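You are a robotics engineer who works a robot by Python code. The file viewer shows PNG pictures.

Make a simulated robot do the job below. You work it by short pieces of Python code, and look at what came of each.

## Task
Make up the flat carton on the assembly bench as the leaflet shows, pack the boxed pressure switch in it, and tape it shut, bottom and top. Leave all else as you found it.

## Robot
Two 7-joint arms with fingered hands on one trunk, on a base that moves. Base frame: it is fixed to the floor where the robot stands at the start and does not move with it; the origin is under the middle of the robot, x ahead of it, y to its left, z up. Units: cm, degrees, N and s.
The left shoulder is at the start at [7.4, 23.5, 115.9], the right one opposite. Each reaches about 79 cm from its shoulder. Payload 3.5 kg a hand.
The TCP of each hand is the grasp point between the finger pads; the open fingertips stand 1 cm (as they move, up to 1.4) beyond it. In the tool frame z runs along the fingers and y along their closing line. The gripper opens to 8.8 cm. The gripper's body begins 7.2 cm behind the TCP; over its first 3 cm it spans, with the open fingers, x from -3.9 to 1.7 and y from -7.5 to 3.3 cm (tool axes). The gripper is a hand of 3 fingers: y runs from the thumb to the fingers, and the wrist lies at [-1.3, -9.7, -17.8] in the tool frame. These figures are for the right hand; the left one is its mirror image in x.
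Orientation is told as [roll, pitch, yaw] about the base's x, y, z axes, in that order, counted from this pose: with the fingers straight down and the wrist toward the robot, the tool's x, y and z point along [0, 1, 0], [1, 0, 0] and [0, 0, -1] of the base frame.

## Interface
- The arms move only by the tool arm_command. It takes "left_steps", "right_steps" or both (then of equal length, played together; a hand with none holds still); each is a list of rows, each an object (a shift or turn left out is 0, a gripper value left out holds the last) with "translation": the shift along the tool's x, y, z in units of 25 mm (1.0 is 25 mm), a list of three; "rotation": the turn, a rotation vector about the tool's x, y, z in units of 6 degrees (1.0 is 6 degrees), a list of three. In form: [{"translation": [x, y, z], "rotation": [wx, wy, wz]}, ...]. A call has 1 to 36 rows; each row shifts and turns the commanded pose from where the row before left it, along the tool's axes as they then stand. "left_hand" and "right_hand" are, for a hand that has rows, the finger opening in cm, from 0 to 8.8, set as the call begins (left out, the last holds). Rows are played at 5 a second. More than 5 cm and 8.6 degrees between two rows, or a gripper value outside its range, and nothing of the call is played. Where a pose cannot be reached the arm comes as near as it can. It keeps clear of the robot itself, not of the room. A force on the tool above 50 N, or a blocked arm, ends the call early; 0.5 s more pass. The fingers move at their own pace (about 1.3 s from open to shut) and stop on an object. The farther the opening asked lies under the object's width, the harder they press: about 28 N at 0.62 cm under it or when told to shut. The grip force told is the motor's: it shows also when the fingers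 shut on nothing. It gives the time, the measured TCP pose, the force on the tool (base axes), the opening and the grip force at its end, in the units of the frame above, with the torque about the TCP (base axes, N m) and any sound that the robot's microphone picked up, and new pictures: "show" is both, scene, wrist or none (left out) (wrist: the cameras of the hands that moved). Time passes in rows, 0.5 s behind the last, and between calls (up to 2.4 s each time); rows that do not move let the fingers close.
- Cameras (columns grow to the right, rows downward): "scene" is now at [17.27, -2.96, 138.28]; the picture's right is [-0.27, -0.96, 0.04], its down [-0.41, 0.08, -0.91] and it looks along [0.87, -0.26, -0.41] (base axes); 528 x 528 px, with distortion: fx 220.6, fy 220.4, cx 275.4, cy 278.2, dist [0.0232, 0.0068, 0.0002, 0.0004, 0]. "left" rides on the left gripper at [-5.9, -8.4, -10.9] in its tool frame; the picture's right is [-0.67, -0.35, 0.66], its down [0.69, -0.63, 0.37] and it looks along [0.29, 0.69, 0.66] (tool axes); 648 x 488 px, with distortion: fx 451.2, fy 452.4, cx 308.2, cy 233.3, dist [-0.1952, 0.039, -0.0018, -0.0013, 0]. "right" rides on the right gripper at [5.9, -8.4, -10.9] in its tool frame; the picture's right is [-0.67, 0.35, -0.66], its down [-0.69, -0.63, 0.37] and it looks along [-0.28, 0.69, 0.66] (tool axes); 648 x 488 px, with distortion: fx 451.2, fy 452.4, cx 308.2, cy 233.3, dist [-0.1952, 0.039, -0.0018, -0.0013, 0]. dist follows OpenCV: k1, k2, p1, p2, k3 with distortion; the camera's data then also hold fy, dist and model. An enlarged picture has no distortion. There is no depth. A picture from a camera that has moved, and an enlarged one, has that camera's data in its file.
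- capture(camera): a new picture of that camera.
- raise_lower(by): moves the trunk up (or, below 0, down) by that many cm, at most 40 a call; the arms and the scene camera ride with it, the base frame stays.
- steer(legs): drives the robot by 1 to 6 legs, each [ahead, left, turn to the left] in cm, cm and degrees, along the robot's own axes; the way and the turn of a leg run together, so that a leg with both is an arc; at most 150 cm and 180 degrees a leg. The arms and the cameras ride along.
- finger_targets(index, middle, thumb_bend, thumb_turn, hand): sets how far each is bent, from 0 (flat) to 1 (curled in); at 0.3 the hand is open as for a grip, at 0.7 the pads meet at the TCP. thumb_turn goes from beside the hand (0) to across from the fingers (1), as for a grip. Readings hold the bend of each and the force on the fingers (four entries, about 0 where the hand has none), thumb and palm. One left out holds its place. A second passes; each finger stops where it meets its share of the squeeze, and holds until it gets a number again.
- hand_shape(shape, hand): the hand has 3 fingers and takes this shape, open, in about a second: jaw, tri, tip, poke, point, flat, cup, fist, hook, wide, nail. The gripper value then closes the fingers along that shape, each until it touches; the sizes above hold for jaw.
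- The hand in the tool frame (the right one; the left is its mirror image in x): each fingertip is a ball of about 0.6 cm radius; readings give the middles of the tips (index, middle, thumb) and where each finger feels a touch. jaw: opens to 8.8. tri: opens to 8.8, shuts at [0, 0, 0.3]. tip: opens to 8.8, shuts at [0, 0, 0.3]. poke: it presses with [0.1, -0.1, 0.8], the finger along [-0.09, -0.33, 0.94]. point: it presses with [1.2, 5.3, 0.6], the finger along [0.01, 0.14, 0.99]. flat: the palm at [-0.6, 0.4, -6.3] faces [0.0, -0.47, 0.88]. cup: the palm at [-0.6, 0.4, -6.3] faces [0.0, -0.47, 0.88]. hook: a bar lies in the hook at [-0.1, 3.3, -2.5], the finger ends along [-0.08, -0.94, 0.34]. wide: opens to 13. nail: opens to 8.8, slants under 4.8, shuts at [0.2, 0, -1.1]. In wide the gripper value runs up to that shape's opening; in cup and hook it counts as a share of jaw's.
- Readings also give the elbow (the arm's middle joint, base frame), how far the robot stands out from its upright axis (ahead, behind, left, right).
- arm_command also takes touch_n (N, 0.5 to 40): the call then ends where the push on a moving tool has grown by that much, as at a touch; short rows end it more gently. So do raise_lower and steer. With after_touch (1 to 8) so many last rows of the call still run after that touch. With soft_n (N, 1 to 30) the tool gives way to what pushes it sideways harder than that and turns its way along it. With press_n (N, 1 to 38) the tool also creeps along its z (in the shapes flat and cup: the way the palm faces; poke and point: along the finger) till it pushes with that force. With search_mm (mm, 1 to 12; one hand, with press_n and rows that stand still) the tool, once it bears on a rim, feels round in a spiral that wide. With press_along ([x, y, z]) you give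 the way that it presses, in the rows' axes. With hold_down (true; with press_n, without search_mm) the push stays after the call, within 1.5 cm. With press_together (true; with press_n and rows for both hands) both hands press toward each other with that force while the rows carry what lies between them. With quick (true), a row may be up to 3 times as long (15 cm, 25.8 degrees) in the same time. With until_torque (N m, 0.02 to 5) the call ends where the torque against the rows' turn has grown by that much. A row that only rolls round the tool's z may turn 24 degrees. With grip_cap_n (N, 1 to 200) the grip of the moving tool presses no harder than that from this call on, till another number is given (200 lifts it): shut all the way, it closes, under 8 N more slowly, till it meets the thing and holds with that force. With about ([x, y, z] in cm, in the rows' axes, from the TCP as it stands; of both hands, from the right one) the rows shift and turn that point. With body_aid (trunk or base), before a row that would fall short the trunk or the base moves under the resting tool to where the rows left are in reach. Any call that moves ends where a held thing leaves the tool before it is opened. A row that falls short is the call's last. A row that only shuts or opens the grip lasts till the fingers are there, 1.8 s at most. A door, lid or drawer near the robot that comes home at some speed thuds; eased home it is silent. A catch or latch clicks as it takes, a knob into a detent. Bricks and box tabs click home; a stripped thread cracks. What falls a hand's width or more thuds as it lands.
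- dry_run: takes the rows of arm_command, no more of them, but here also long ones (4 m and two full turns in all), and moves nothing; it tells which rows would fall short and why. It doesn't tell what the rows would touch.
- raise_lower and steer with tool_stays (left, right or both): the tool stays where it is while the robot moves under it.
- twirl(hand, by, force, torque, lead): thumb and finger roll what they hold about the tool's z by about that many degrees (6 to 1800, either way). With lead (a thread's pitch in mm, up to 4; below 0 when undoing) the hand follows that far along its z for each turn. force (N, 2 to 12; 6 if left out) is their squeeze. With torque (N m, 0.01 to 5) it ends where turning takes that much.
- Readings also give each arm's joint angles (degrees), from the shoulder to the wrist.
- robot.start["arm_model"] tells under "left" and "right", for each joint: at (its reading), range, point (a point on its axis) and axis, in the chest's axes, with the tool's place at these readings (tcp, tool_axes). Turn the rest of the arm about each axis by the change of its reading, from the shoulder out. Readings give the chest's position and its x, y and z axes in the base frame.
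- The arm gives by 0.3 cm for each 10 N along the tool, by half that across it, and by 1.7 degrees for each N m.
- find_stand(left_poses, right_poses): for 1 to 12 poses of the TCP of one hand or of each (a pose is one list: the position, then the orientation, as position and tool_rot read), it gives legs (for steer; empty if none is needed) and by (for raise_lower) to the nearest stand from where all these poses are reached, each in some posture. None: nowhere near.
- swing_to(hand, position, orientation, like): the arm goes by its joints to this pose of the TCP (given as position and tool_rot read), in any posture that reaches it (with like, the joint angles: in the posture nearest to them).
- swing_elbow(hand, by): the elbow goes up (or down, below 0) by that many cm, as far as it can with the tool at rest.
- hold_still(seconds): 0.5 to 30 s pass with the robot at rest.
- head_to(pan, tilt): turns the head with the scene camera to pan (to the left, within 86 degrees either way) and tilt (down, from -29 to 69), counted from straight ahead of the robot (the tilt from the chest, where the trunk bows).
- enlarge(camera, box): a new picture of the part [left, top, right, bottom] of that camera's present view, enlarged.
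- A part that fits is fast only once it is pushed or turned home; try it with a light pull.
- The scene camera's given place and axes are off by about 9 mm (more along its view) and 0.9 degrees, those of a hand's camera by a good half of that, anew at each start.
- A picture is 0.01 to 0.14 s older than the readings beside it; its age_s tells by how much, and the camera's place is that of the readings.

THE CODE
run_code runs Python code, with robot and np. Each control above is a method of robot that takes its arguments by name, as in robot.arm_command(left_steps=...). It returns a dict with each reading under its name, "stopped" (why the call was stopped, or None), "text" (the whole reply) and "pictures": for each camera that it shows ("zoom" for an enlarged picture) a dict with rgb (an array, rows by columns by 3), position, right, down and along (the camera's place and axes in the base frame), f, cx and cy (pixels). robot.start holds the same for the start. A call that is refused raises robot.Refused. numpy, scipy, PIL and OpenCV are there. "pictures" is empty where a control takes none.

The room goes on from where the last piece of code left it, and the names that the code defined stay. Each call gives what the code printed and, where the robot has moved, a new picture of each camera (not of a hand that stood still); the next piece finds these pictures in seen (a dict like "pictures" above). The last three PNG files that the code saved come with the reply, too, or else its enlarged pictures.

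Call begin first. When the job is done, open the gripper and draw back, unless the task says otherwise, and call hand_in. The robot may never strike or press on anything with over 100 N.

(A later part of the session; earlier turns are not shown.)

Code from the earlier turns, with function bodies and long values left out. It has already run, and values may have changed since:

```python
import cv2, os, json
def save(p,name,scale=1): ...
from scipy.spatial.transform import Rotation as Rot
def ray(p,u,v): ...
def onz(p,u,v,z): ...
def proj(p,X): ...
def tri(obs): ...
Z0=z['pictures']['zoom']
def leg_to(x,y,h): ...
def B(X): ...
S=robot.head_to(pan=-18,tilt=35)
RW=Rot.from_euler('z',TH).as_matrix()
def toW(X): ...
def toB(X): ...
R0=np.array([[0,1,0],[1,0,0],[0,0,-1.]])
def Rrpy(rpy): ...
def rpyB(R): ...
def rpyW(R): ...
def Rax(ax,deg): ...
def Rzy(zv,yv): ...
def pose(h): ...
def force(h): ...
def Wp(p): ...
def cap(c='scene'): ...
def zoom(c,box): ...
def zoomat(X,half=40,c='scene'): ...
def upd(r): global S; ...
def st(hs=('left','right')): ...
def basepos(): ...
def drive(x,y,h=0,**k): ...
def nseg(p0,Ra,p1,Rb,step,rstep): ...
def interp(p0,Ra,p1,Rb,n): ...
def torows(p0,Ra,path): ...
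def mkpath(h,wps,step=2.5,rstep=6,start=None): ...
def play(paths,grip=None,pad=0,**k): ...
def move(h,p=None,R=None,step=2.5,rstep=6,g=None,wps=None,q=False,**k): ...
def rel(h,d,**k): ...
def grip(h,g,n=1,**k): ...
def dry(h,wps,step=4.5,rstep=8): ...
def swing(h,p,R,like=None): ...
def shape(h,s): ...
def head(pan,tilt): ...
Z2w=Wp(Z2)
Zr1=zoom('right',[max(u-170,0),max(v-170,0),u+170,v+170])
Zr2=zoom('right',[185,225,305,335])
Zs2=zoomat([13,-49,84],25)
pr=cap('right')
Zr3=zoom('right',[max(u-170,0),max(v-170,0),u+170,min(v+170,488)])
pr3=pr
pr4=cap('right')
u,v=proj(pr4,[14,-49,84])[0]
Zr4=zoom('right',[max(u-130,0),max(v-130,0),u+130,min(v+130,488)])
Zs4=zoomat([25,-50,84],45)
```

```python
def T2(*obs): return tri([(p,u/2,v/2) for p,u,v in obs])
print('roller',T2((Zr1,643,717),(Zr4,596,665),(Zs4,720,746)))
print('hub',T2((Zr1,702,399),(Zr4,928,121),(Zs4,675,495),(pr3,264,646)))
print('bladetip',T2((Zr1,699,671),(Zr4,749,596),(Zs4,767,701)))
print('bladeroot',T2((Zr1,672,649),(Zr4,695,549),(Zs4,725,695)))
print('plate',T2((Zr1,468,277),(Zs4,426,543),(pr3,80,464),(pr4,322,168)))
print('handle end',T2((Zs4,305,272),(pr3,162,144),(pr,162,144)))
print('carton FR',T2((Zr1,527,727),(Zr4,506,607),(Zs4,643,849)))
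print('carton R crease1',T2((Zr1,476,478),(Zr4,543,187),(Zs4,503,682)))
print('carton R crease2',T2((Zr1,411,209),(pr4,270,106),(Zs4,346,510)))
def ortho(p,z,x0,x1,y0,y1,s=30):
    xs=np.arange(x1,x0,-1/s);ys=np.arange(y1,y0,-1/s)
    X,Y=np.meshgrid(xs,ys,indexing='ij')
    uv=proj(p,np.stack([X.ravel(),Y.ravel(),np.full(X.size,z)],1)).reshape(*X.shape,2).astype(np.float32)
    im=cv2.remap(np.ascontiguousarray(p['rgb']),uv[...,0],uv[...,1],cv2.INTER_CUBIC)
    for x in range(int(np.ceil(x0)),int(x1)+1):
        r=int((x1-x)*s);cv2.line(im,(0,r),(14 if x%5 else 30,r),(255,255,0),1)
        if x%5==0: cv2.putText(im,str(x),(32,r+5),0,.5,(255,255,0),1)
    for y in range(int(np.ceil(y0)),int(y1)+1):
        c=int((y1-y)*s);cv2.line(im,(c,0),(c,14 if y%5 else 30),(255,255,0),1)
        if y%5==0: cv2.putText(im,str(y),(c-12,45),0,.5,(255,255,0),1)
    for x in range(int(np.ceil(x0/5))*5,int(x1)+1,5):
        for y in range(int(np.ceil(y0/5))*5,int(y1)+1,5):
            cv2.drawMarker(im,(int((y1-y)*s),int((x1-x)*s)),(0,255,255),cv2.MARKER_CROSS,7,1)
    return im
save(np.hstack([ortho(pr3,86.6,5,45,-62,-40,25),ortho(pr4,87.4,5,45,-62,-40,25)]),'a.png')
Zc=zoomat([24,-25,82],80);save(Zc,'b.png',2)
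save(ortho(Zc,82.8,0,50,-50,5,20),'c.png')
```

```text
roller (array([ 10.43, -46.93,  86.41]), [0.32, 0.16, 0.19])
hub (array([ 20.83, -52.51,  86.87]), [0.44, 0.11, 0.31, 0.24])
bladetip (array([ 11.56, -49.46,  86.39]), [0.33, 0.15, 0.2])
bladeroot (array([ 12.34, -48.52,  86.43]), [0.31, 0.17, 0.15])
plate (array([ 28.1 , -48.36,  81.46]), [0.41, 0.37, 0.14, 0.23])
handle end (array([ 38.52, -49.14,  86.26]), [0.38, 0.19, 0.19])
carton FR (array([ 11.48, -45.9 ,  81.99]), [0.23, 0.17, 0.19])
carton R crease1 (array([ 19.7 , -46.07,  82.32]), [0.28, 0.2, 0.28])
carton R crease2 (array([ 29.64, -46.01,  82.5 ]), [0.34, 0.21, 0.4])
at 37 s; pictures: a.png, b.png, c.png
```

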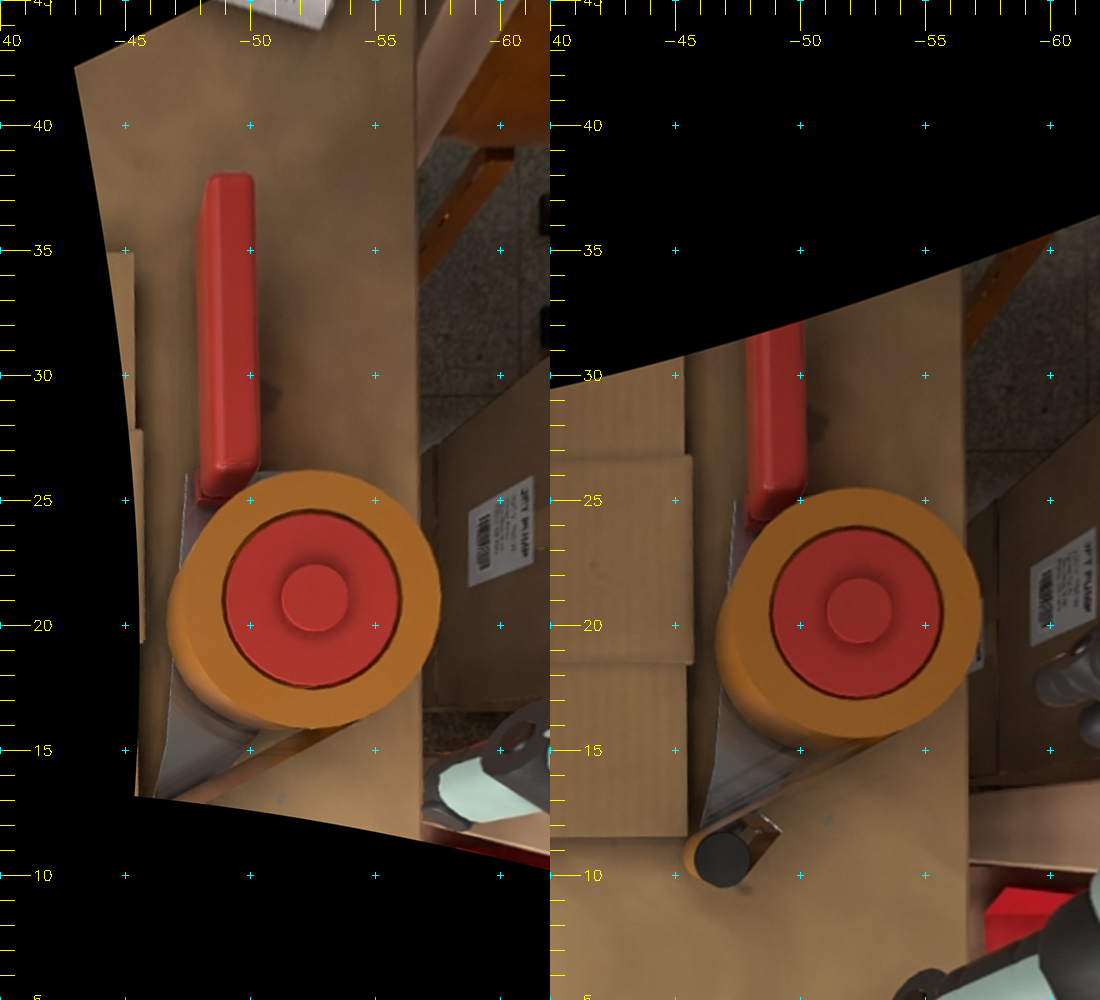

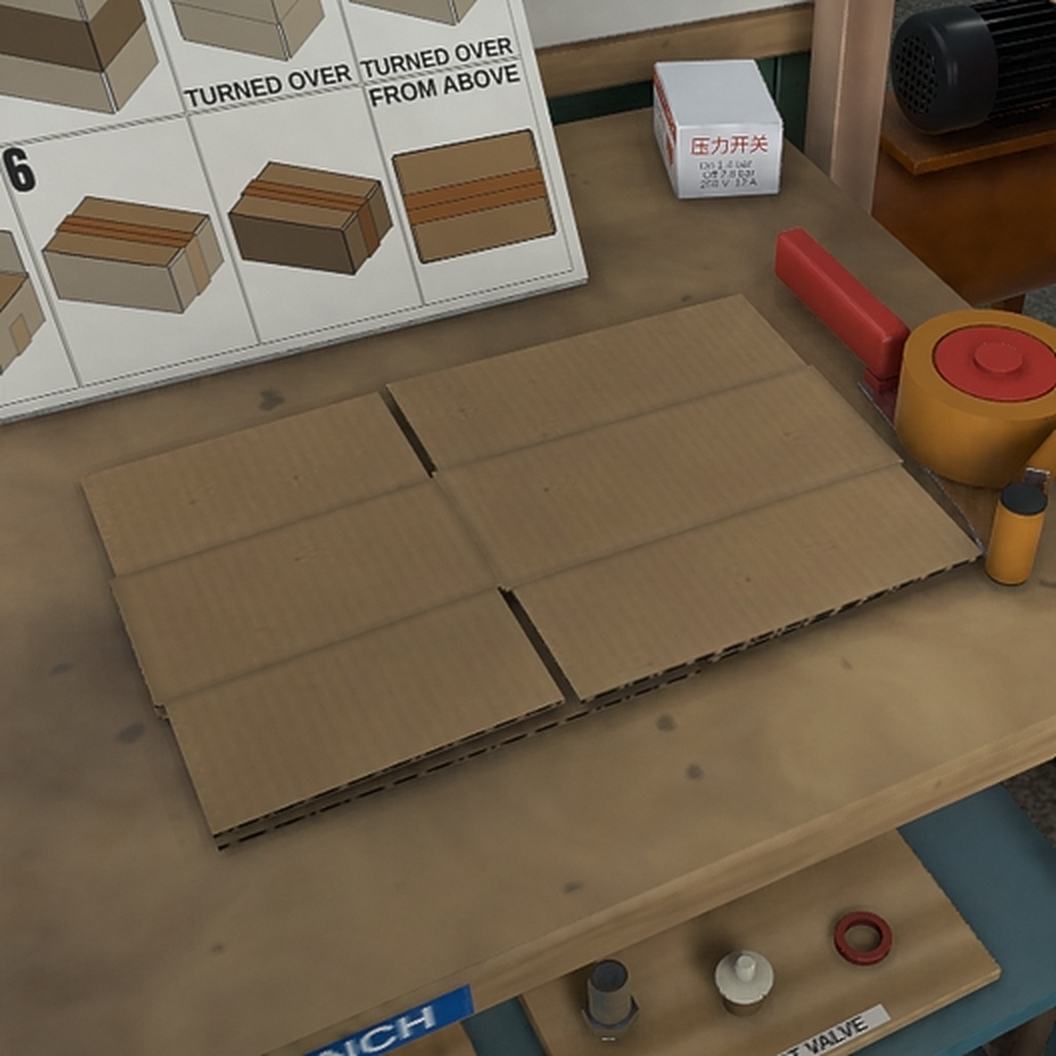

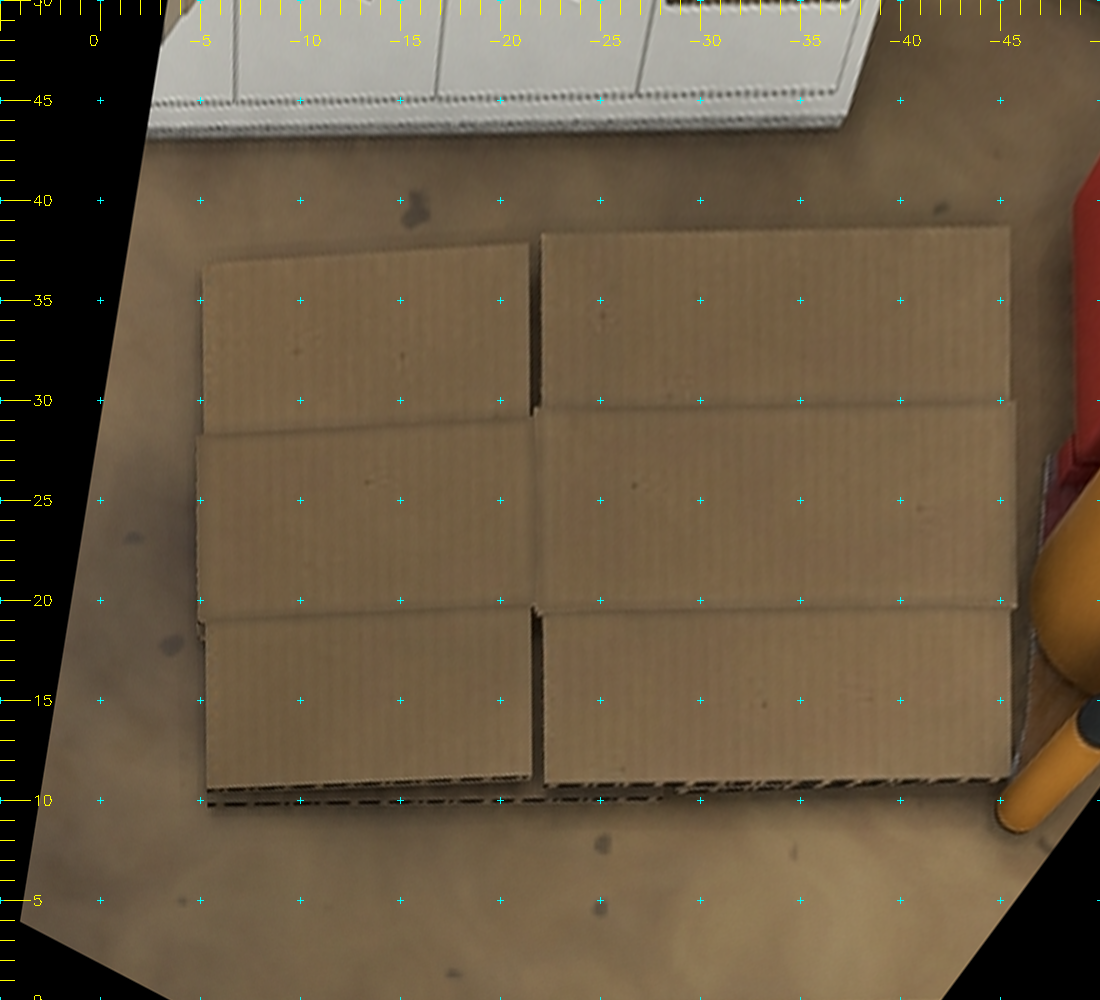

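```python
GUN0=dict(roller=np.array([10.43,-46.93,86.41]),hub=np.array([20.83,-52.51,86.87]),hend=np.array([38.52,-49.14,86.26]))
move('right',[4,-22,95],R0,g=0.5)
move('right',[4,-22,85],R0)
move('right',[4,-22,79],R0,step=0.4,touch_n=2)
print(S['right_fingertips'],S['text'][-900:])
def tips(h):
    p,R=pose(h);return p+np.array(S[h+'_fingertips'])@R.T
print(tips('right'))
Zt=zoomat(pose('right')[0],30)
im=Zt['rgb'].copy()
for u,v in proj(Zt,tips('right')): cv2.circle(im,(int(u),int(v)),3,(255,0,0),-1)
save(im,'a.png',1.5)
```

```text
right p [  3.81 -21.94  95.08] rpy [-0.1  0.3 -0.3] F [-0.25 -0.12  0.6 ] M [ 0.03 -0.02 -0.01] w 0.49 gf 0.0 elb [-22. -47. 114.]
right p [  4.14 -22.02  85.11] rpy [ 0.2 -0.3  0.5] F [ 0.31 -0.64 -0.2 ] M [ 0.01 -0.03 -0.04] w 0.49 gf 0.0 elb [-22. -47. 109.]
right p [  4.16 -22.07  81.02] rpy [-0.1  0.   0.3] F [-0.19  0.38  0.1 ] M [ 0.03  0.02 -0.01] w 0.48 gf 0.0 elb [-20. -45. 112.]
STOPPED stopped in row 12 (right hand): the force on the tool changed by as much as was asked; the commanded pose now lies on the row's line, as far along as the tool got
[[0.53, 0.79, 0.31], [-0.92, 0.8, 0.36], [0.0, -0.95, 0.27]] 3, 0.3, 0.1]
right_moment: [0.02, 0.03, -0.01]
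right_gripper_width: 0.48
right_finger_force: 0.0
right_shape: jaw
right_bend: [0.68, 0.68, 0.68, 1.0]
right_finger forces: [0.0, 0.0, 0.1, 0.0, 0.1, 0.1]
right_fingertips: [[0.53, 0.79, 0.31], [-0.92, 0.8, 0.36], [0.0, -0.95, 0.27]]
right_joint angles: [71.1, 64.2, -86.5, 109.9, -164.2, 64.9, -112.7]
right_elbow: [192.91, -92.57, 111.7]
right joints allow a turn about the tool's z of: [330.0, -40.0]
trunk travel left (down, up): [-22.5, 23.0]
robot x, y, heading: [151.82, -58.94, 19.1]
stands out: [61.9, 25.4, 42.2, 52.2]
chest position: [153.1, -58.65, 114.95]
chest axes: [[0.9367, 0.3198, -0.1428], [-0.323, 0.9464, 0.0008], [0.1354, 0.0454, 0.9898]]
head pan, tilt: [-30.1, 38.0]
stopped in row 12 (right hand): the force on the tool changed by as much as was asked; the commanded pose now lies on the row's line, as far along as the tool got
[[  4.94 -21.54  80.71]
 [  4.96 -22.99  80.66]
 [  3.21 -22.08  80.75]]
at 45 s; pictures: scene, right, a.png
```

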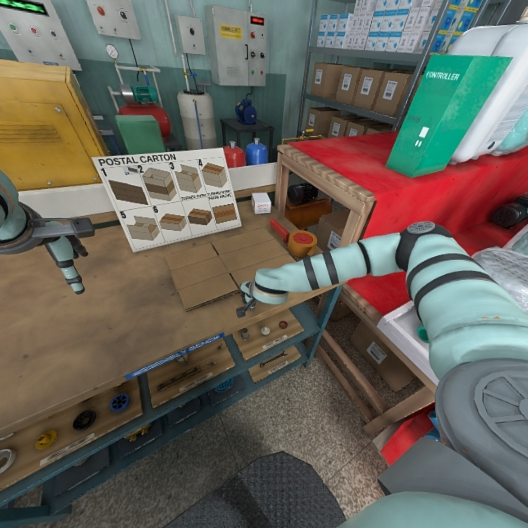

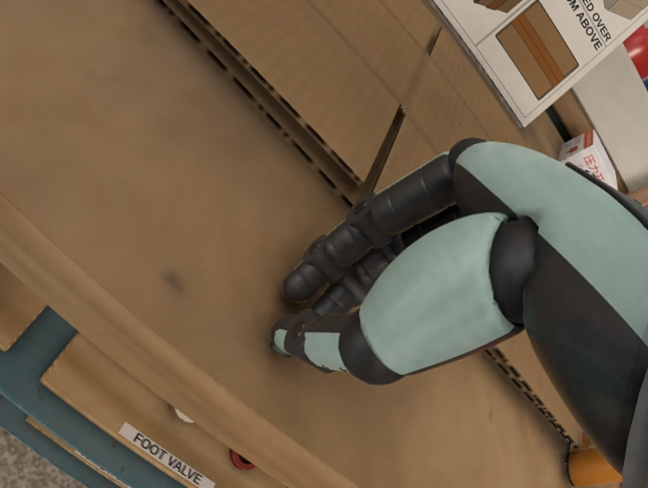

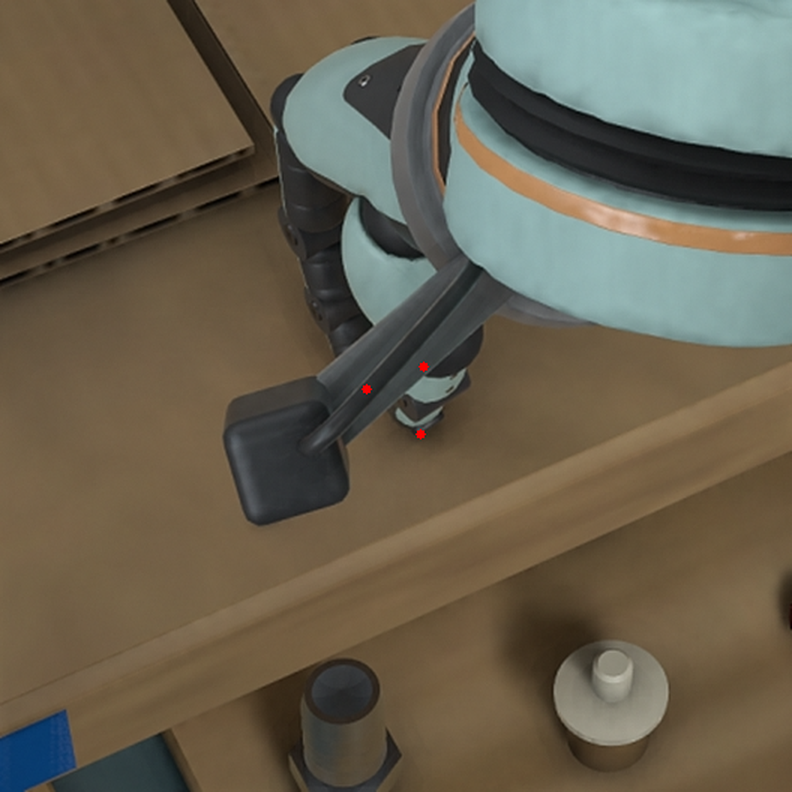

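```python
ZB=80.0
move('right',[4,-22,98],R0,g=8.8)
CAL=[]
def hz(h):
    p=zoom(h,[0,0,648,488]); CAL.append((h,p)); return p
for p,R in [([10,-20,100],R0),([15,-12,102],Rax('y',-25)@R0),([15,-35,100],Rax('z',30)@Rax('y',-10)@R0),([15,-20,103],Rax('z',-35)@Rax('x',15)@R0),([22,-25,95],Rax('x',25)@R0),([5,-25,105],Rax('y',20)@R0)]:
    move('right',p,R,pad=2,q=True);hz('right')
move('right',[-5,-35,100],R0)
for p,R in [([10,-3,100],R0),([15,-10,102],Rax('y',-25)@R0),([15,8,100],Rax('z',-30)@Rax('y',-10)@R0),([15,-10,103],Rax('z',25)@Rax('x',-15)@R0),([22,-3,95],Rax('x',-25)@R0),([5,-10,105],Rax('y',20)@R0)]:
    move('left',p,R,pad=2,q=True);hz('left')
move('left',[0,25,100],R0)
for pan,tilt in [(-30,38),(10,45),(-45,20),(-10,15),(0,60)]:
    head(pan,tilt);CAL.append(('scene',zoomat([32,-18,86],90)))
ims=[cv2.resize(p['rgb'],(324,244)) for h,p in CAL]
while len(ims)%4: ims.append(ims[0]*0)
save(np.vstack([np.hstack(ims[i:i+4]) for i in range(0,len(ims),4)]),'a.png')
```

```text
right p [  3.97 -22.14  98.05] rpy [-0.1 -0.1  0. ] F [-0.32 -0.31 -0.5 ] M [0.02 0.03 0.  ] w 8.12 gf 0.0 elb [-22. -47. 121.]
right p [ 19.13 -25.3   96.6 ] rpy [22.1  2.2  1. ] F [ 0.54  0.03 -0.8 ] M [ 0.03 -0.01 -0.03] w 8.12 gf 0.1 elb [-15. -35. 128.]
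left p [ 0.02 24.95 99.87] rpy [-0.2  0.2 -0.1] F [-0.23 -0.66  0.1 ] M [-0.01  0.01  0.02] w 8.77 gf 0.0 elb [-27.  50. 120.]
at 92 s; pictures: scene, right, left, a.png
```

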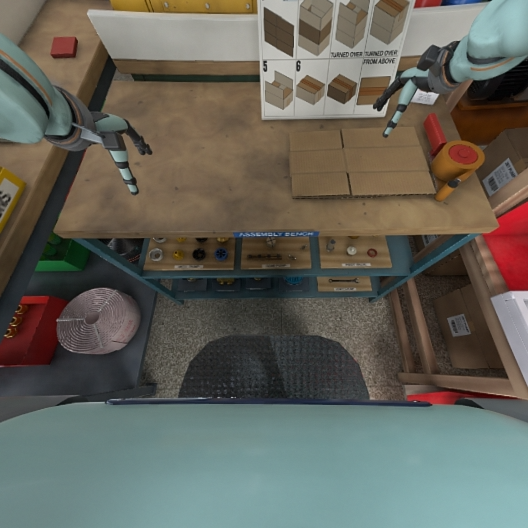

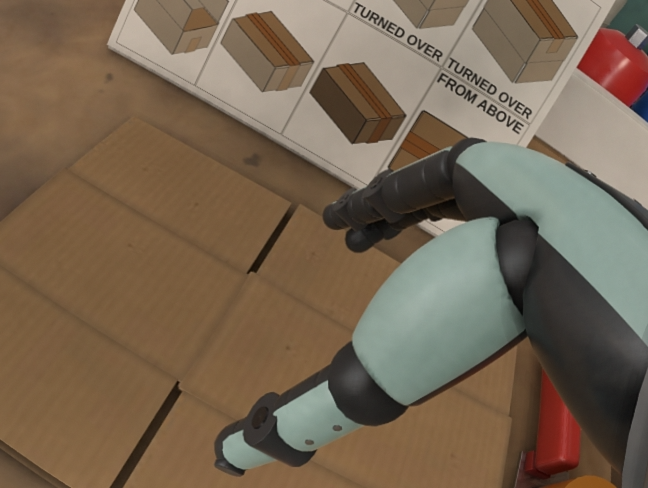

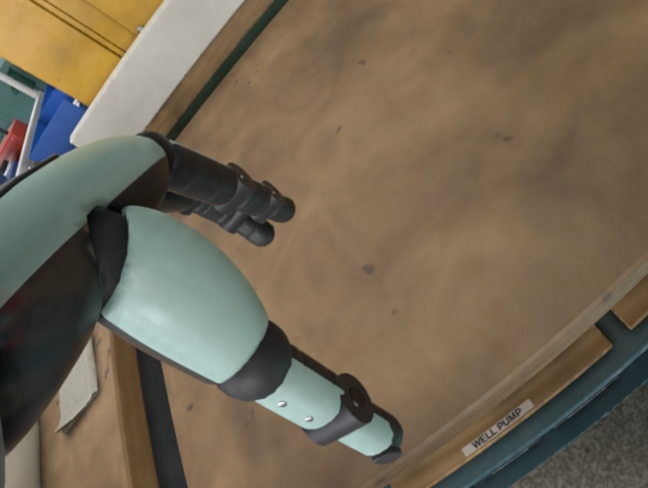

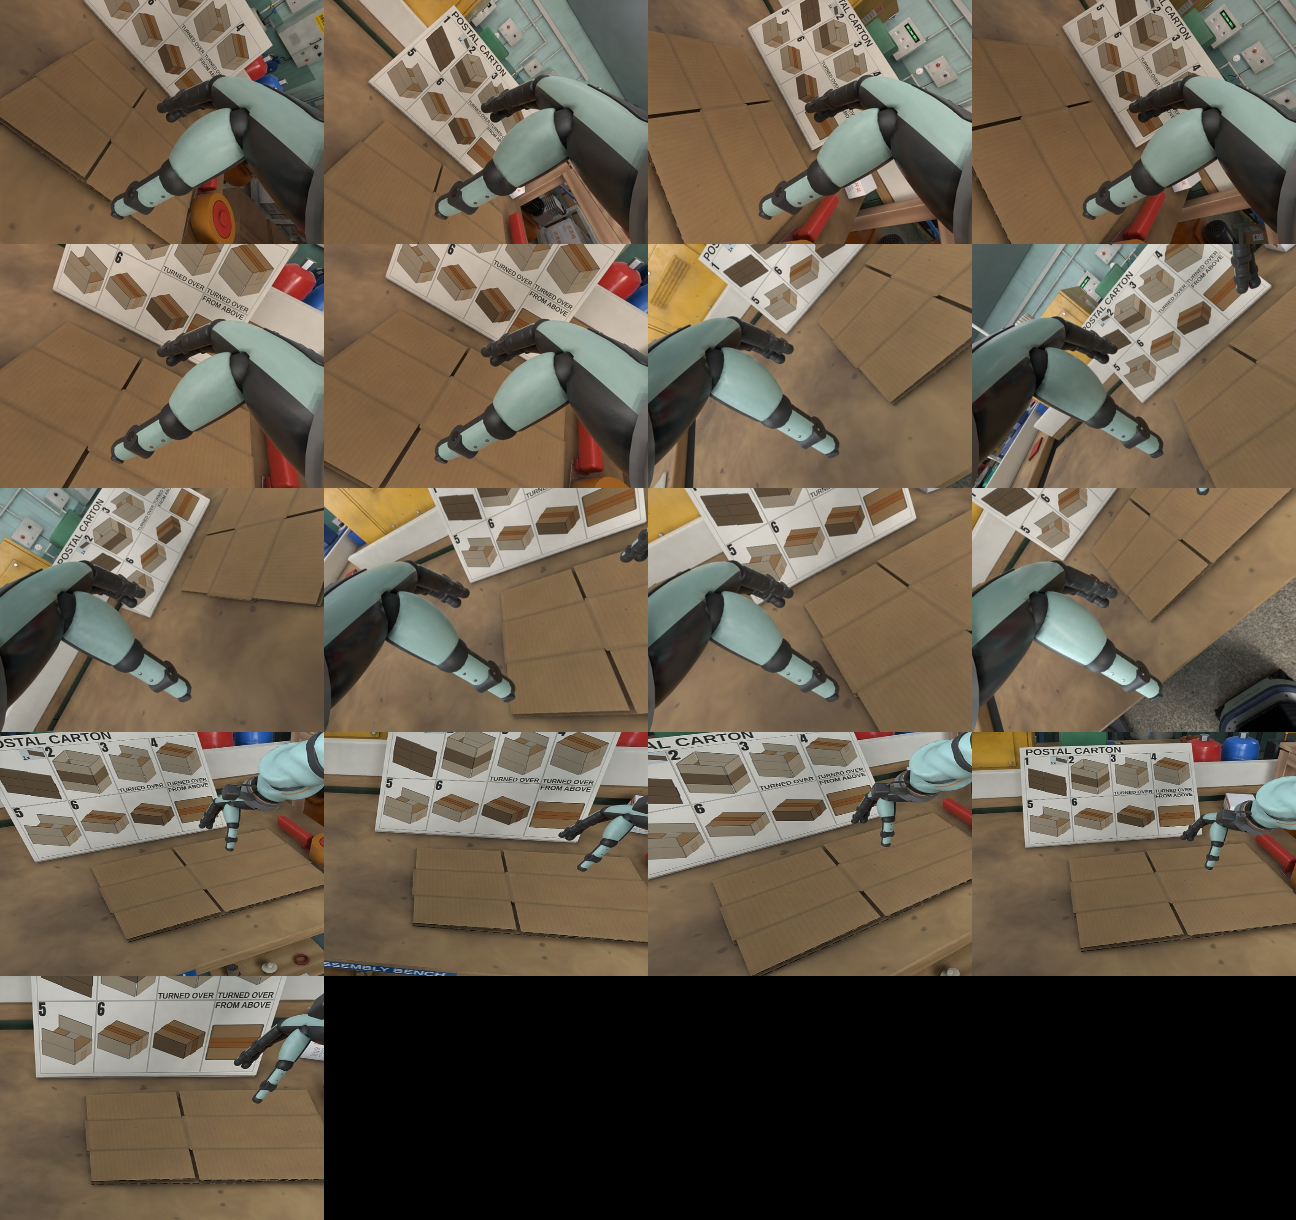

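```python
st();print(S['right_joint angles'],S['left_joint angles'])
dry('right',[([-5,-35,100],R0)])
move('right',[10,-28,100],R0);print(S['text'])
```

```text
left p [ 0.06 24.94 99.82] rpy [-0.2  0.2 -0.1] F [ 0.22  0.03 -0.4 ] M [ 0.02 -0.02 -0.01] w 8.77 gf 0.1 elb [-27.  50. 120.]
right p [ 19.2  -25.22  96.59] rpy [21.9  2.4  1. ] F [-0.92  0.1   0.7 ] M [-0.02 -0.03 -0.02] w 8.12 gf 0.0 elb [-15. -35. 128.]
[117.7, 49.1, -147.3, 68.5, -163.0, -24.2, -15.8] [74.9, 85.3, -62.8, 127.9, 84.8, -81.1, 91.7]
right hand would fall short: row 1, 2, 3, 4, 5, 6 (row 1: joint 3, 5 at its end (1 is at the shoulder); short by 3.4 cm and 4.0 degrees; another posture of the arm reaches the last pose; with body_aid the robot looks for a place from which the rows are in reach)
right fingertips at the last pose, as now bent (base frame): [[207.9, -75.9, 99.6], [208.5, -77.2, 99.7], [198.8, -79.6, 99.8]]
right p [ 18.95 -25.31  96.66] rpy [21.9  2.4  1. ] F [ 0.54  0.03 -0.2 ] M [0.01 0.01 0.01] w 8.12 gf 0.1 elb [-15. -34. 128.]
t: 94.9
left_position: [188.74, -19.69, 99.82]
left_tool_rot: [-0.2, 0.2, 18.9]
left_force: [-0.8, -0.2, 0.2]
left_moment: [-0.02, -0.02, -0.01]
left_gripper_width: 8.77
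left_finger_force: 0.1
left_shape: jaw
left_bend: [0.3, 0.3, 0.3, 0.97]
left_finger forces: [0.0, 0.1, 0.0, 0.1, 0.0, 0.0]
left_fingertips: [[-0.49, 4.91, 0.2], [0.86, 4.94, 0.25], [0.02, -4.99, 0.09]]
left_joint angles: [74.9, 85.3, -62.8, 127.9, 84.8, -81.1, 91.7]
left_elbow: [155.45, -5.17, 120.11]
right_position: [222.97, -61.04, 96.66]
right_tool_rot: [21.9, 2.4, 20.0]
right_force: [0.5, 0.2, -0.2]
right_moment: [0.01, 0.01, 0.01]
right_gripper_width: 8.12
right_finger_force: 0.1
right_shape: jaw
right_bend: [0.3, 0.3, 0.35, 0.97]
right_finger forces: [0.1, 0.0, 0.0, 0.0, 0.1, 0.1]
right_fingertips: [[0.47, 4.89, 0.24], [-0.9, 5.0, 0.26], [-0.03, -4.95, 0.19]]
right_joint angles: [118.0, 49.4, -147.4, 69.1, -163.1, -23.9, -16.0]
right_elbow: [194.09, -80.63, 128.36]
right hand out of reach, approached as far as the arm can: row 1 (row 1: joint 3, 5 at its end (1 is at the shoulder); short by 1.8 cm and 4.0 degrees)
right joints allow a turn about the tool's z of: [0.0, -50.0]
trunk travel left (down, up): [-23.0, 22.5]
robot x, y, heading: [151.82, -58.94, 19.1]
stands out: [73.5, 25.4, 56.9, 40.9]
chest position: [153.04, -58.68, 115.36]
chest axes: [[0.9375, 0.3199, -0.1372], [-0.323, 0.9464, -0.0003], [0.1297, 0.0446, 0.9905]]
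head pan, tilt: [0.0, 59.9]
at 95 s; pictures: scene
```

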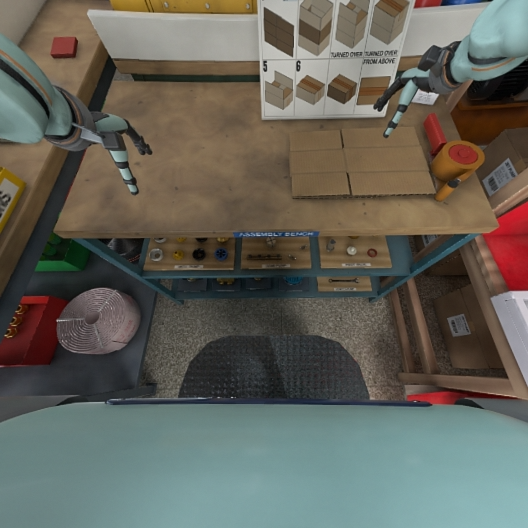

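```python
from scipy.optimize import least_squares
AM=robot.start['arm_model']
def chest():
    return toW(S['chest position']), RW.T@np.array(S['chest axes']).T
print(chest())
def _rod(a,t):
    K=np.array([[0,-a[2],a[1]],[a[2],0,-a[0]],[-a[1],a[0],0]]);return np.eye(3)+np.sin(t)*K+(1-np.cos(t))*K@K
_M={h:dict(at=np.array(AM[h]['at']),P=np.array(AM[h]['point']),A=np.array(AM[h]['axis'])/np.linalg.norm(AM[h]['axis'],axis=1)[:,None],rg=np.array(AM[h]['range']),t=np.array(AM[h]['tcp']),R=Rot.from_matrix(np.array(AM[h]['tool_axes']).T).as_matrix()) for h in AM}
def fk(h,q,ch=None,full=False):
    m=_M[h];c,C=ch or chest();R=C.copy();t=c.copy();ps=[];ax=[]
    for i in range(7):
        ps.append(R@m['P'][i]+t);ax.append(R@m['A'][i])
        Ri=_rod(m['A'][i],np.radians(q[i]-m['at'][i]))
        t=t+R@(m['P'][i]-Ri@m['P'][i]);R=R@Ri
    p=R@m['t']+t;Rt=R@m['R']
    return (p,Rt,np.array(ps),np.array(ax)) if full else (p,Rt)
for h in ('left','right'):
    p,R=fk(h,S[h+'_joint angles']);print(p,rpyW(R),pose(h)[0],rpyW(pose(h)[1]))
def ik(h,p,R,q0,ch=None,iters=60,null=0.0):
    rg=_M[h]['rg'];q=np.array(q0,float);ch=ch or chest();mid=rg.mean(1);half=(rg[:,1]-rg[:,0])/2
    for it in range(iters):
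        pp,RR,ps,ax=fk(h,q,ch,True)
        e=np.r_[(p-pp)/20,Rot.from_matrix(R@RR.T).as_rotvec()]
        J=np.vstack([np.cross(ax,pp-ps).T/20,ax.T])
        Ji=J.T@np.linalg.inv(J@J.T+1e-3*np.eye(6))
        dq=Ji@e
        if null and it<iters-6:
            g=-((q-mid)/half)**3
            dq+=null*(np.eye(7)-Ji@J)@g
        elif np.linalg.norm(e)<1e-3: break
        n=np.abs(dq).max()
        if n>.3: dq*=.3/n
        q=np.clip(q+np.degrees(dq),rg[:,0],rg[:,1])
    pp,RR,ps,ax=fk(h,q,ch,True)
    err=np.linalg.norm(p-pp)+np.degrees(Rot.from_matrix(R@RR.T).magnitude())/3
    return q,err,ps
def margin(h,q):
    rg=_M[h]['rg'];return np.minimum(q-rg[:,0],rg[:,1]-q).min()
def iks(h,p,R,ch=None,n=24,show=True):
    rg=_M[h]['rg'];rs=np.random.RandomState(0);out=[]
    for i in range(n):
        q,e,ps=ik(h,np.array(p,float),R,rg[:,0]+(rg[:,1]-rg[:,0])*(.15+.7*rs.rand(7)),ch,80,0.3)
        if e<.3 and not any(np.abs(q-o[0]).max()<25 for o in out): out.append((q,margin(h,q),ps[3]))
    out.sort(key=lambda o:-o[1])
    if show:
        for q,m,e in out: print(h,q.round(0),'margin',round(m),'elbow',e.round(0))
    return out
o=iks('right',[5,-25,100],R0);o2=iks('left',[5,25,100],R0)
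```

```text
(array([-46.4 ,  -0.31, 115.36]), array([[ 0.99,  0.  ,  0.14],
       [-0.  ,  1.  , -0.  ],
       [-0.14, -0.  ,  0.99]]))
[ -0.15  25.1  100.08] [-0.21 -0.02 -0.  ] [ 0.05 24.94 99.82] [-0.2  0.2 -0.1]
[ 18.74 -25.14  96.95] [21.85  2.14  0.99] [ 18.95 -25.31  96.66] [21.9  2.4  1. ]
right [ 71.  75. -56. 115.  85. -85.  85.] margin 29 elbow [-23. -48. 117.]
right [ 100.   80.  -93.  116. -133.   66. -129.] margin 28 elbow [-23. -47. 125.]
right [ 61. -19.  42. 115.  98. 139.  92.] margin 4 elbow [-20. -12.  98.]
right [  62.  -20.   43.  115.   23. -138.   17.] margin 3 elbow [-20. -11.  98.]
left [ 71.  76. -55. 116.  85. -85.  85.] margin 28 elbow [-23.  48. 117.]
left [  99.   81.  -93.  116. -133.   66. -130.] margin 28 elbow [-23.  47. 125.]
left [ 63. -19.  44. 115.  97. 139.  91.] margin 4 elbow [-19.  11.  99.]
left [  65.  -21.   47.  115.   19. -136.   13.] margin 2 elbow [-19.  10.  99.]
left [-46. 147.  44. 107.  89. -41.  82.] margin 0 elbow [-25.  41. 132.]
at 95 s; pictures: none, as the robot has not moved
```

```python
upd(robot.raise_lower(by=8));st()
drive(-68,3,0)
swing('right',[-17,-22,108],R0,like=[71,75,-56,115,85,-85,85]);print(S['right_joint angles'])
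```

```text
left p [  0.26  24.97 107.71] rpy [-0.4 -0.2 -0. ] F [ 0.6 -0.1 -0.4] M [ 0.02 -0.01 -0.02] w 8.77 gf 0.2 elb [-27.  49. 126.]
right p [ 18.91 -25.29 104.47] rpy [21.9  2.1  1.6] F [ 0.98 -0.23 -0.1 ] M [-0.03 -0.02  0.01] w 8.12 gf 0.0 elb [-16. -33. 134.]
base [-67.75   2.75  -0.4 ] None
right p [-17.07 -22.02 108.02] rpy [-0.2 -0.1  0.2] F [-0.29 -0.22 -0.1 ] M [-0.03 -0.01  0.01] w 8.12 gf 0.1 elb [-46. -45. 126.]
[70.2, 74.4, -60.2, 114.7, 84.8, -83.0, 84.7]
at 106 s; pictures: scene, right, left
```

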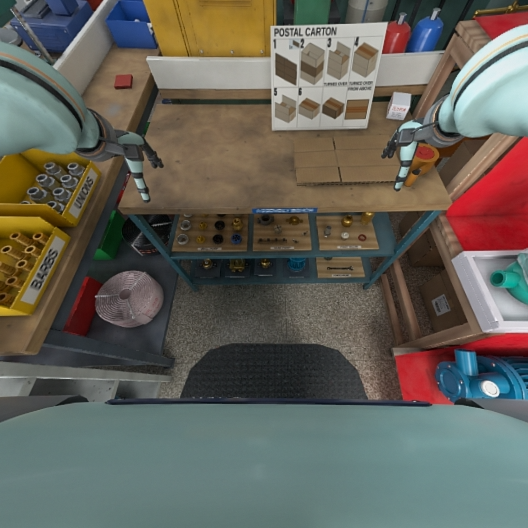

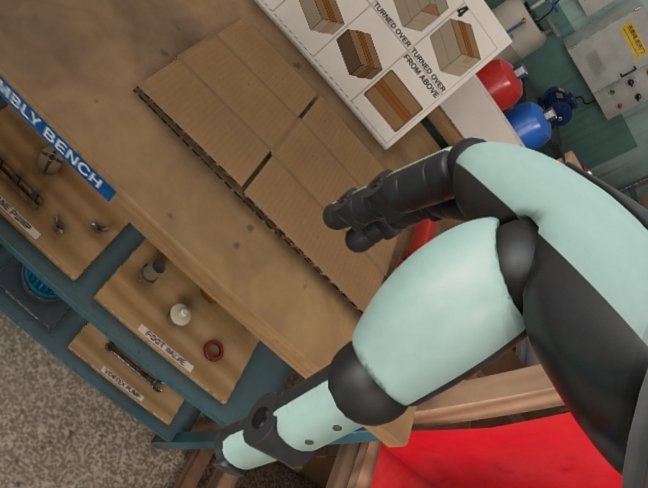

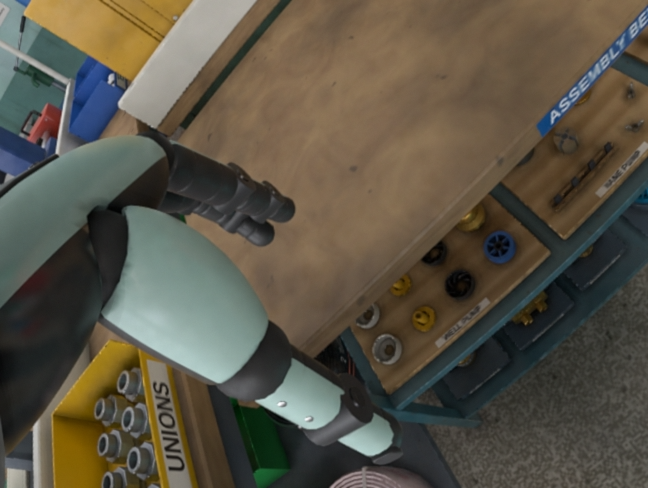

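```python
hz('right')
CAL.append(('scene',zoomat([32,-18,86],70)))
head(-20,20);CAL.append(('scene',zoomat([32,-18,86],70)))
head(25,30);CAL.append(('scene',zoomat([32,-18,86],70)))
CAL+= [('scene',Z2w),('scene',Zc),('scene',Wp(Z0))]
sift=cv2.SIFT_create(contrastThreshold=0.02)
FE=[]
for h,p in CAL:
    g=cv2.cvtColor(p['rgb'],cv2.COLOR_RGB2GRAY);m=np.full(g.shape,255,np.uint8)
    if h!='scene':
        poly=np.array([[200,440],[330,310],[305,190],[460,120],[648,170],[648,488],[200,488]])
        if h=='left': poly=np.array([[430,440],[320,310],[315,190],[170,110],[0,150],[0,488],[430,488]])
        cv2.fillPoly(m,[poly.astype(np.int32)],0)
    k,d=sift.detectAndCompute(g,m);uv=np.array([x.pt for x in k])
    FE.append((uv,d))
def nrm(p,uv): return np.c_[(uv[:,0]-p['cx'])/p['f'],(uv[:,1]-p['cy'])/p.get('fy',p['f']),np.ones(len(uv))]
def Cm(p): return np.stack([p['right'],p['down'],p['along']],1)
bf=cv2.BFMatcher();PAIRS=[]
for i in range(len(CAL)):
  for j in range(i+1,len(CAL)):
    pi,pj=CAL[i][1],CAL[j][1]
    if np.linalg.norm(pi['position']-pj['position'])<4: continue
    ms=[a for a,b in bf.knnMatch(FE[i][1],FE[j][1],k=2) if a.distance<.7*b.distance]
    if len(ms)<8: continue
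    a=nrm(pi,FE[i][0][[m.queryIdx for m in ms]]);b=nrm(pj,FE[j][0][[m.trainIdx for m in ms]])
    da=a@Cm(pi).T;db=b@Cm(pj).T;t=pj['position']-pi['position']
    nn=np.cross(t,da);nn/=np.linalg.norm(nn,axis=1)[:,None]
    e=np.abs((nn*db).sum(1))/np.linalg.norm(db,axis=1)
    ok=e<.04
    if ok.sum()>=8: PAIRS.append((i,j,[(m.queryIdx,m.trainIdx) for m,o in zip(ms,ok) if o]))
par={}
def fnd(x):
    while par.setdefault(x,x)!=x: x=par[x]
    return x
for i,j,ms in PAIRS:
    for a,b in ms: par[fnd((i,a))]=fnd((j,b))
tr={}
for x in list(par): tr.setdefault(fnd(x),[]).append(x)
TR=[t for t in tr.values() if len(t)>=3 and len({i for i,_ in t})==len(t)]
TR2=[]
for t in TR:
    X,e=tri([(CAL[i][1],*FE[i][0][k]) for i,k in t]);dd=np.mean([np.linalg.norm(X-CAL[i][1]['position']) for i,k in t])
    if max(e)/dd<.03 and X[0]>0 and dd<400: TR2.append((t,X))
print(len(PAIRS),len(TR),len(TR2),[sum(any(i==n for i,_ in t) for t,X in TR2) for n in range(len(CAL))])
```

```text
264 485 407 [63, 121, 109, 105, 49, 52, 63, 159, 113, 62, 42, 45, 147, 110, 132, 163, 75, 79, 82, 163, 120, 114, 75, 39]
at 113 s; pictures: scene, 105_zoom.png, 108_zoom.png, 111_zoom.png
```

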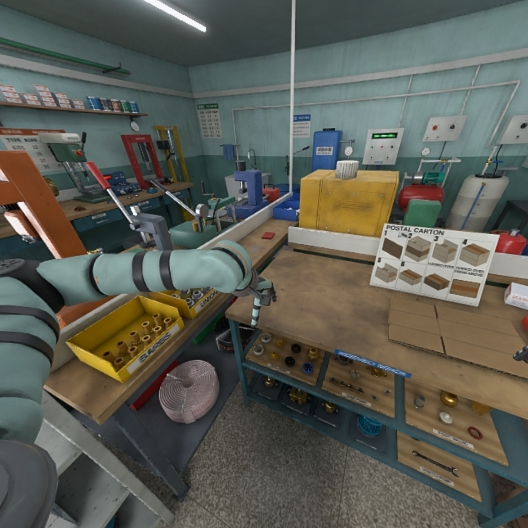

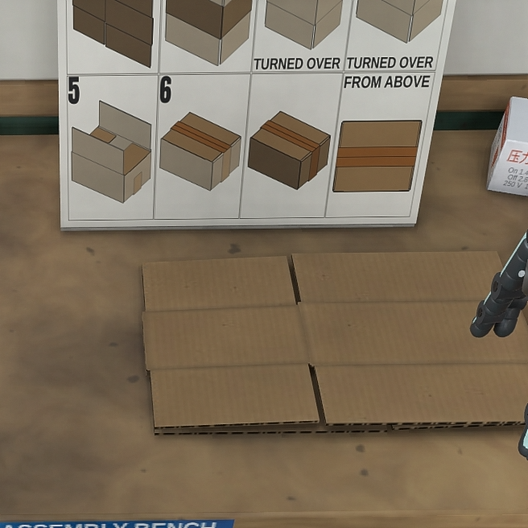

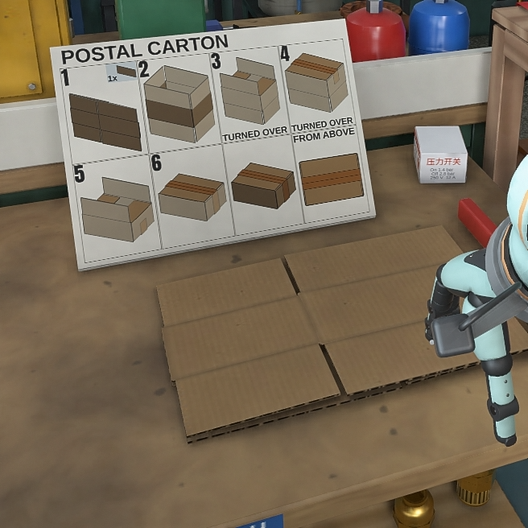

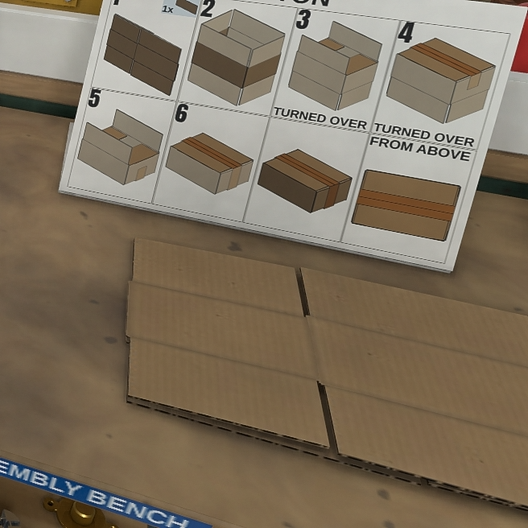

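```python
cams=['scene','left','right']
ob=[(n,i,k) for n,(t,X) in enumerate(TR2) for i,k in t]
on=np.array([o[0] for o in ob]);oi=np.array([o[1] for o in ob])
onr=np.array([nrm(CAL[i][1],FE[i][0][[k]])[0] for n,i,k in ob])
oc=np.array([cams.index(CAL[i][0]) for i in oi]);oC=np.array([Cm(CAL[i][1]) for i in oi]);oP=np.array([CAL[i][1]['position'] for i in oi]);of=np.array([CAL[i][1]['f'] for i in oi])
def resid(x,w,ret=False):
    x=x.reshape(3,6);Rm=Rot.from_rotvec(np.radians(x[:,3:])).as_matrix()
    Pp=oP+np.einsum('nij,nj->ni',oC,x[oc,:3]);Cc=oC@Rm[oc]
    d=np.einsum('nij,nj->ni',Cc,onr);d/=np.linalg.norm(d,axis=1)[:,None]
    X0=np.array([X for t,X in TR2]);dist=np.linalg.norm(X0[on]-Pp,axis=1)
    M=(np.eye(3)-d[:,:,None]*d[:,None,:])*(w/dist**2)[:,None,None]
    A=np.zeros((len(TR2),3,3));b=np.zeros((len(TR2),3));np.add.at(A,on,M);np.add.at(b,on,np.einsum('nij,nj->ni',M,Pp))
    X=np.linalg.solve(A+1e-14*np.eye(3),b[...,None])[...,0]
    c=np.einsum('nji,nj->ni',Cc,X[on]-Pp);e=(c[:,:2]/c[:,2:]-onr[:,:2])*450
    if ret: return e,X
    return np.r_[(e*np.sqrt(w)[:,None]).ravel(),x.ravel()/0.6*2]
x=np.zeros(18);w=np.ones(len(ob))
for it in range(6):
    x=least_squares(resid,x,args=(w,)).x
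    e,X=resid(x,w,True);en=np.linalg.norm(e,axis=1);w=1/(1+(en/0.8)**2)**1.5
    print(np.median(en),np.median(np.linalg.norm(resid(x*0,w,True)[0],axis=1)))
OFF=dict(zip(cams,x.reshape(3,6)));print(OFF)
def fix(p,c):
    q=dict(p);C=Cm(p);q['position']=p['position']+C@OFF[c][:3];C=C@Rot.from_rotvec(np.radians(OFF[c][3:])).as_matrix()
    q['right'],q['down'],q['along']=C.T;return q
def F2(*obs): return tri([(fix(p,c),u/2,v/2) for p,c,u,v in obs])
R_='right';S_='scene'
print('plate',F2((Zr1,R_,468,277),(Zs4,S_,426,543),(pr3,R_,80,464),(pr4,R_,322,168)))
print('roller',F2((Zr1,R_,643,717),(Zr4,R_,596,665),(Zs4,S_,720,746)))
print('hub',F2((Zr1,R_,702,399),(Zr4,R_,928,121),(Zs4,S_,675,495),(pr3,R_,264,646)))
print('spot',F2((Zr1,R_,603,800),(Zr4,R_,650,737),(Zs4,S_,767,899)))
print('thumb',proj(fix(Zt,'scene'),[3.21,-22.08,80.75])*1.5)
```

```text
0.37284762705139357 2.424404020204222
0.30502670301281376 2.3967316802020955
0.28364374664062064 2.409465448267242
0.2713019941507393 2.4074083005062623
0.26645820451482694 2.4031254665843758
0.26097283554742867 2.39556214793676
{'scene': array([ 0.42,  0.22,  0.76, -0.51, -0.34, -0.26]), 'left': array([ 0.29,  0.18, -0.64, -0.42, -0.31,  0.13]), 'right': array([-0.3 ,  0.12, -0.26,  0.16, -0.16, -0.35])}
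plate (array([ 28.42, -48.17,  80.31]), [0.12, 0.04, 0.15, 0.05])
roller (array([ 10.33, -46.77,  85.6 ]), [0.04, 0.04, 0.0])
hub (array([ 21.04, -52.51,  85.79]), [0.1, 0.04, 0.02, 0.13])
spot (array([  8.75, -48.7 ,  80.05]), [0.1, 0.15, 0.06])
thumb [[413.81 401.02]]
at 113 s; pictures: none, as the robot has not moved
```

```python
def cap(c='scene'): return fix(Wp(robot.capture(camera=c)['pictures'][c]),c)
def zoom(c,box): return fix(Wp(robot.enlarge(camera=c,box=[int(b) for b in box])['pictures']['zoom']),c)
def head(pan,tilt): upd(robot.head_to(pan=pan,tilt=tilt)); return fix(Wp(S['pictures']['scene']),'scene')
print('bladetip',F2((Zr1,R_,699,671),(Zr4,R_,749,596),(Zs4,S_,767,701)))
print('bladeroot',F2((Zr1,R_,672,649),(Zr4,R_,695,549),(Zs4,S_,725,695)))
print('handle end',F2((Zs4,S_,305,272),(pr3,R_,162,144)))
print('carton FR',F2((Zr1,R_,527,727),(Zr4,R_,506,607),(Zs4,S_,643,849)))
print('carton R crease1',F2((Zr1,R_,476,478),(Zr4,R_,543,187),(Zs4,S_,503,682)))
print('carton R crease2',F2((Zr1,R_,411,209),(pr4,R_,270,106),(Zs4,S_,346,510)))
Zcf=fix(Zc,S_)
for n,(u,v,zz) in dict(FLb=(219,846,80.3),FLt=(213,833,80.9),BL=(81,480,80.9),cl1=(152,707,80.9),cl2=(109,579,80.9),slotF=(582,697,81.8),BR=(740,294,81.8),box1=(678,197,80),box2=(780,193,80),box3=(655,133,80),leaf=(587,282,80)).items(): print(n,onz(Zcf,u/2,v/2,zz))
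save(np.hstack([ortho(fix(pr3,R_),85,5,45,-62,-40,25),ortho(fix(pr4,R_),85.5,5,45,-62,-40,25)]),'a.png')
head(0,35)
z=zoomat([45,-17,95],50);save(z,'b.png',2)
```

```text
bladetip (array([ 11.51, -49.37,  85.51]), [0.05, 0.04, 0.02])
bladeroot (array([ 12.31, -48.41,  85.55]), [0.13, 0.11, 0.07])
handle end (array([ 39.47, -49.11,  84.59]), [0.07, 0.07])
carton FR (array([ 11.38, -45.71,  81.14]), [0.07, 0.04, 0.09])
carton R crease1 (array([ 19.83, -45.91,  81.27]), [0.07, 0.01, 0.07])
carton R crease2 (array([ 30.06, -45.84,  81.31]), [0.09, 0.09, 0.06])
FLb [10.79 -5.43 80.3 ]
FLt [11.09 -5.38 80.9 ]
BL [37.16 -4.98 80.9 ]
cl1 [19.43 -4.7  80.9 ]
cl2 [28.86 -4.72 80.9 ]
slotF [ 10.7  -22.34  81.8 ]
BR [ 37.95 -44.91  81.8 ]
box1 [ 53.2  -47.95  80.  ]
box2 [ 50.94 -55.02  80.  ]
box3 [ 62.4  -50.47  80.  ]
leaf [ 45.61 -37.65  80.  ]
at 117 s; pictures: scene, a.png, b.png
```

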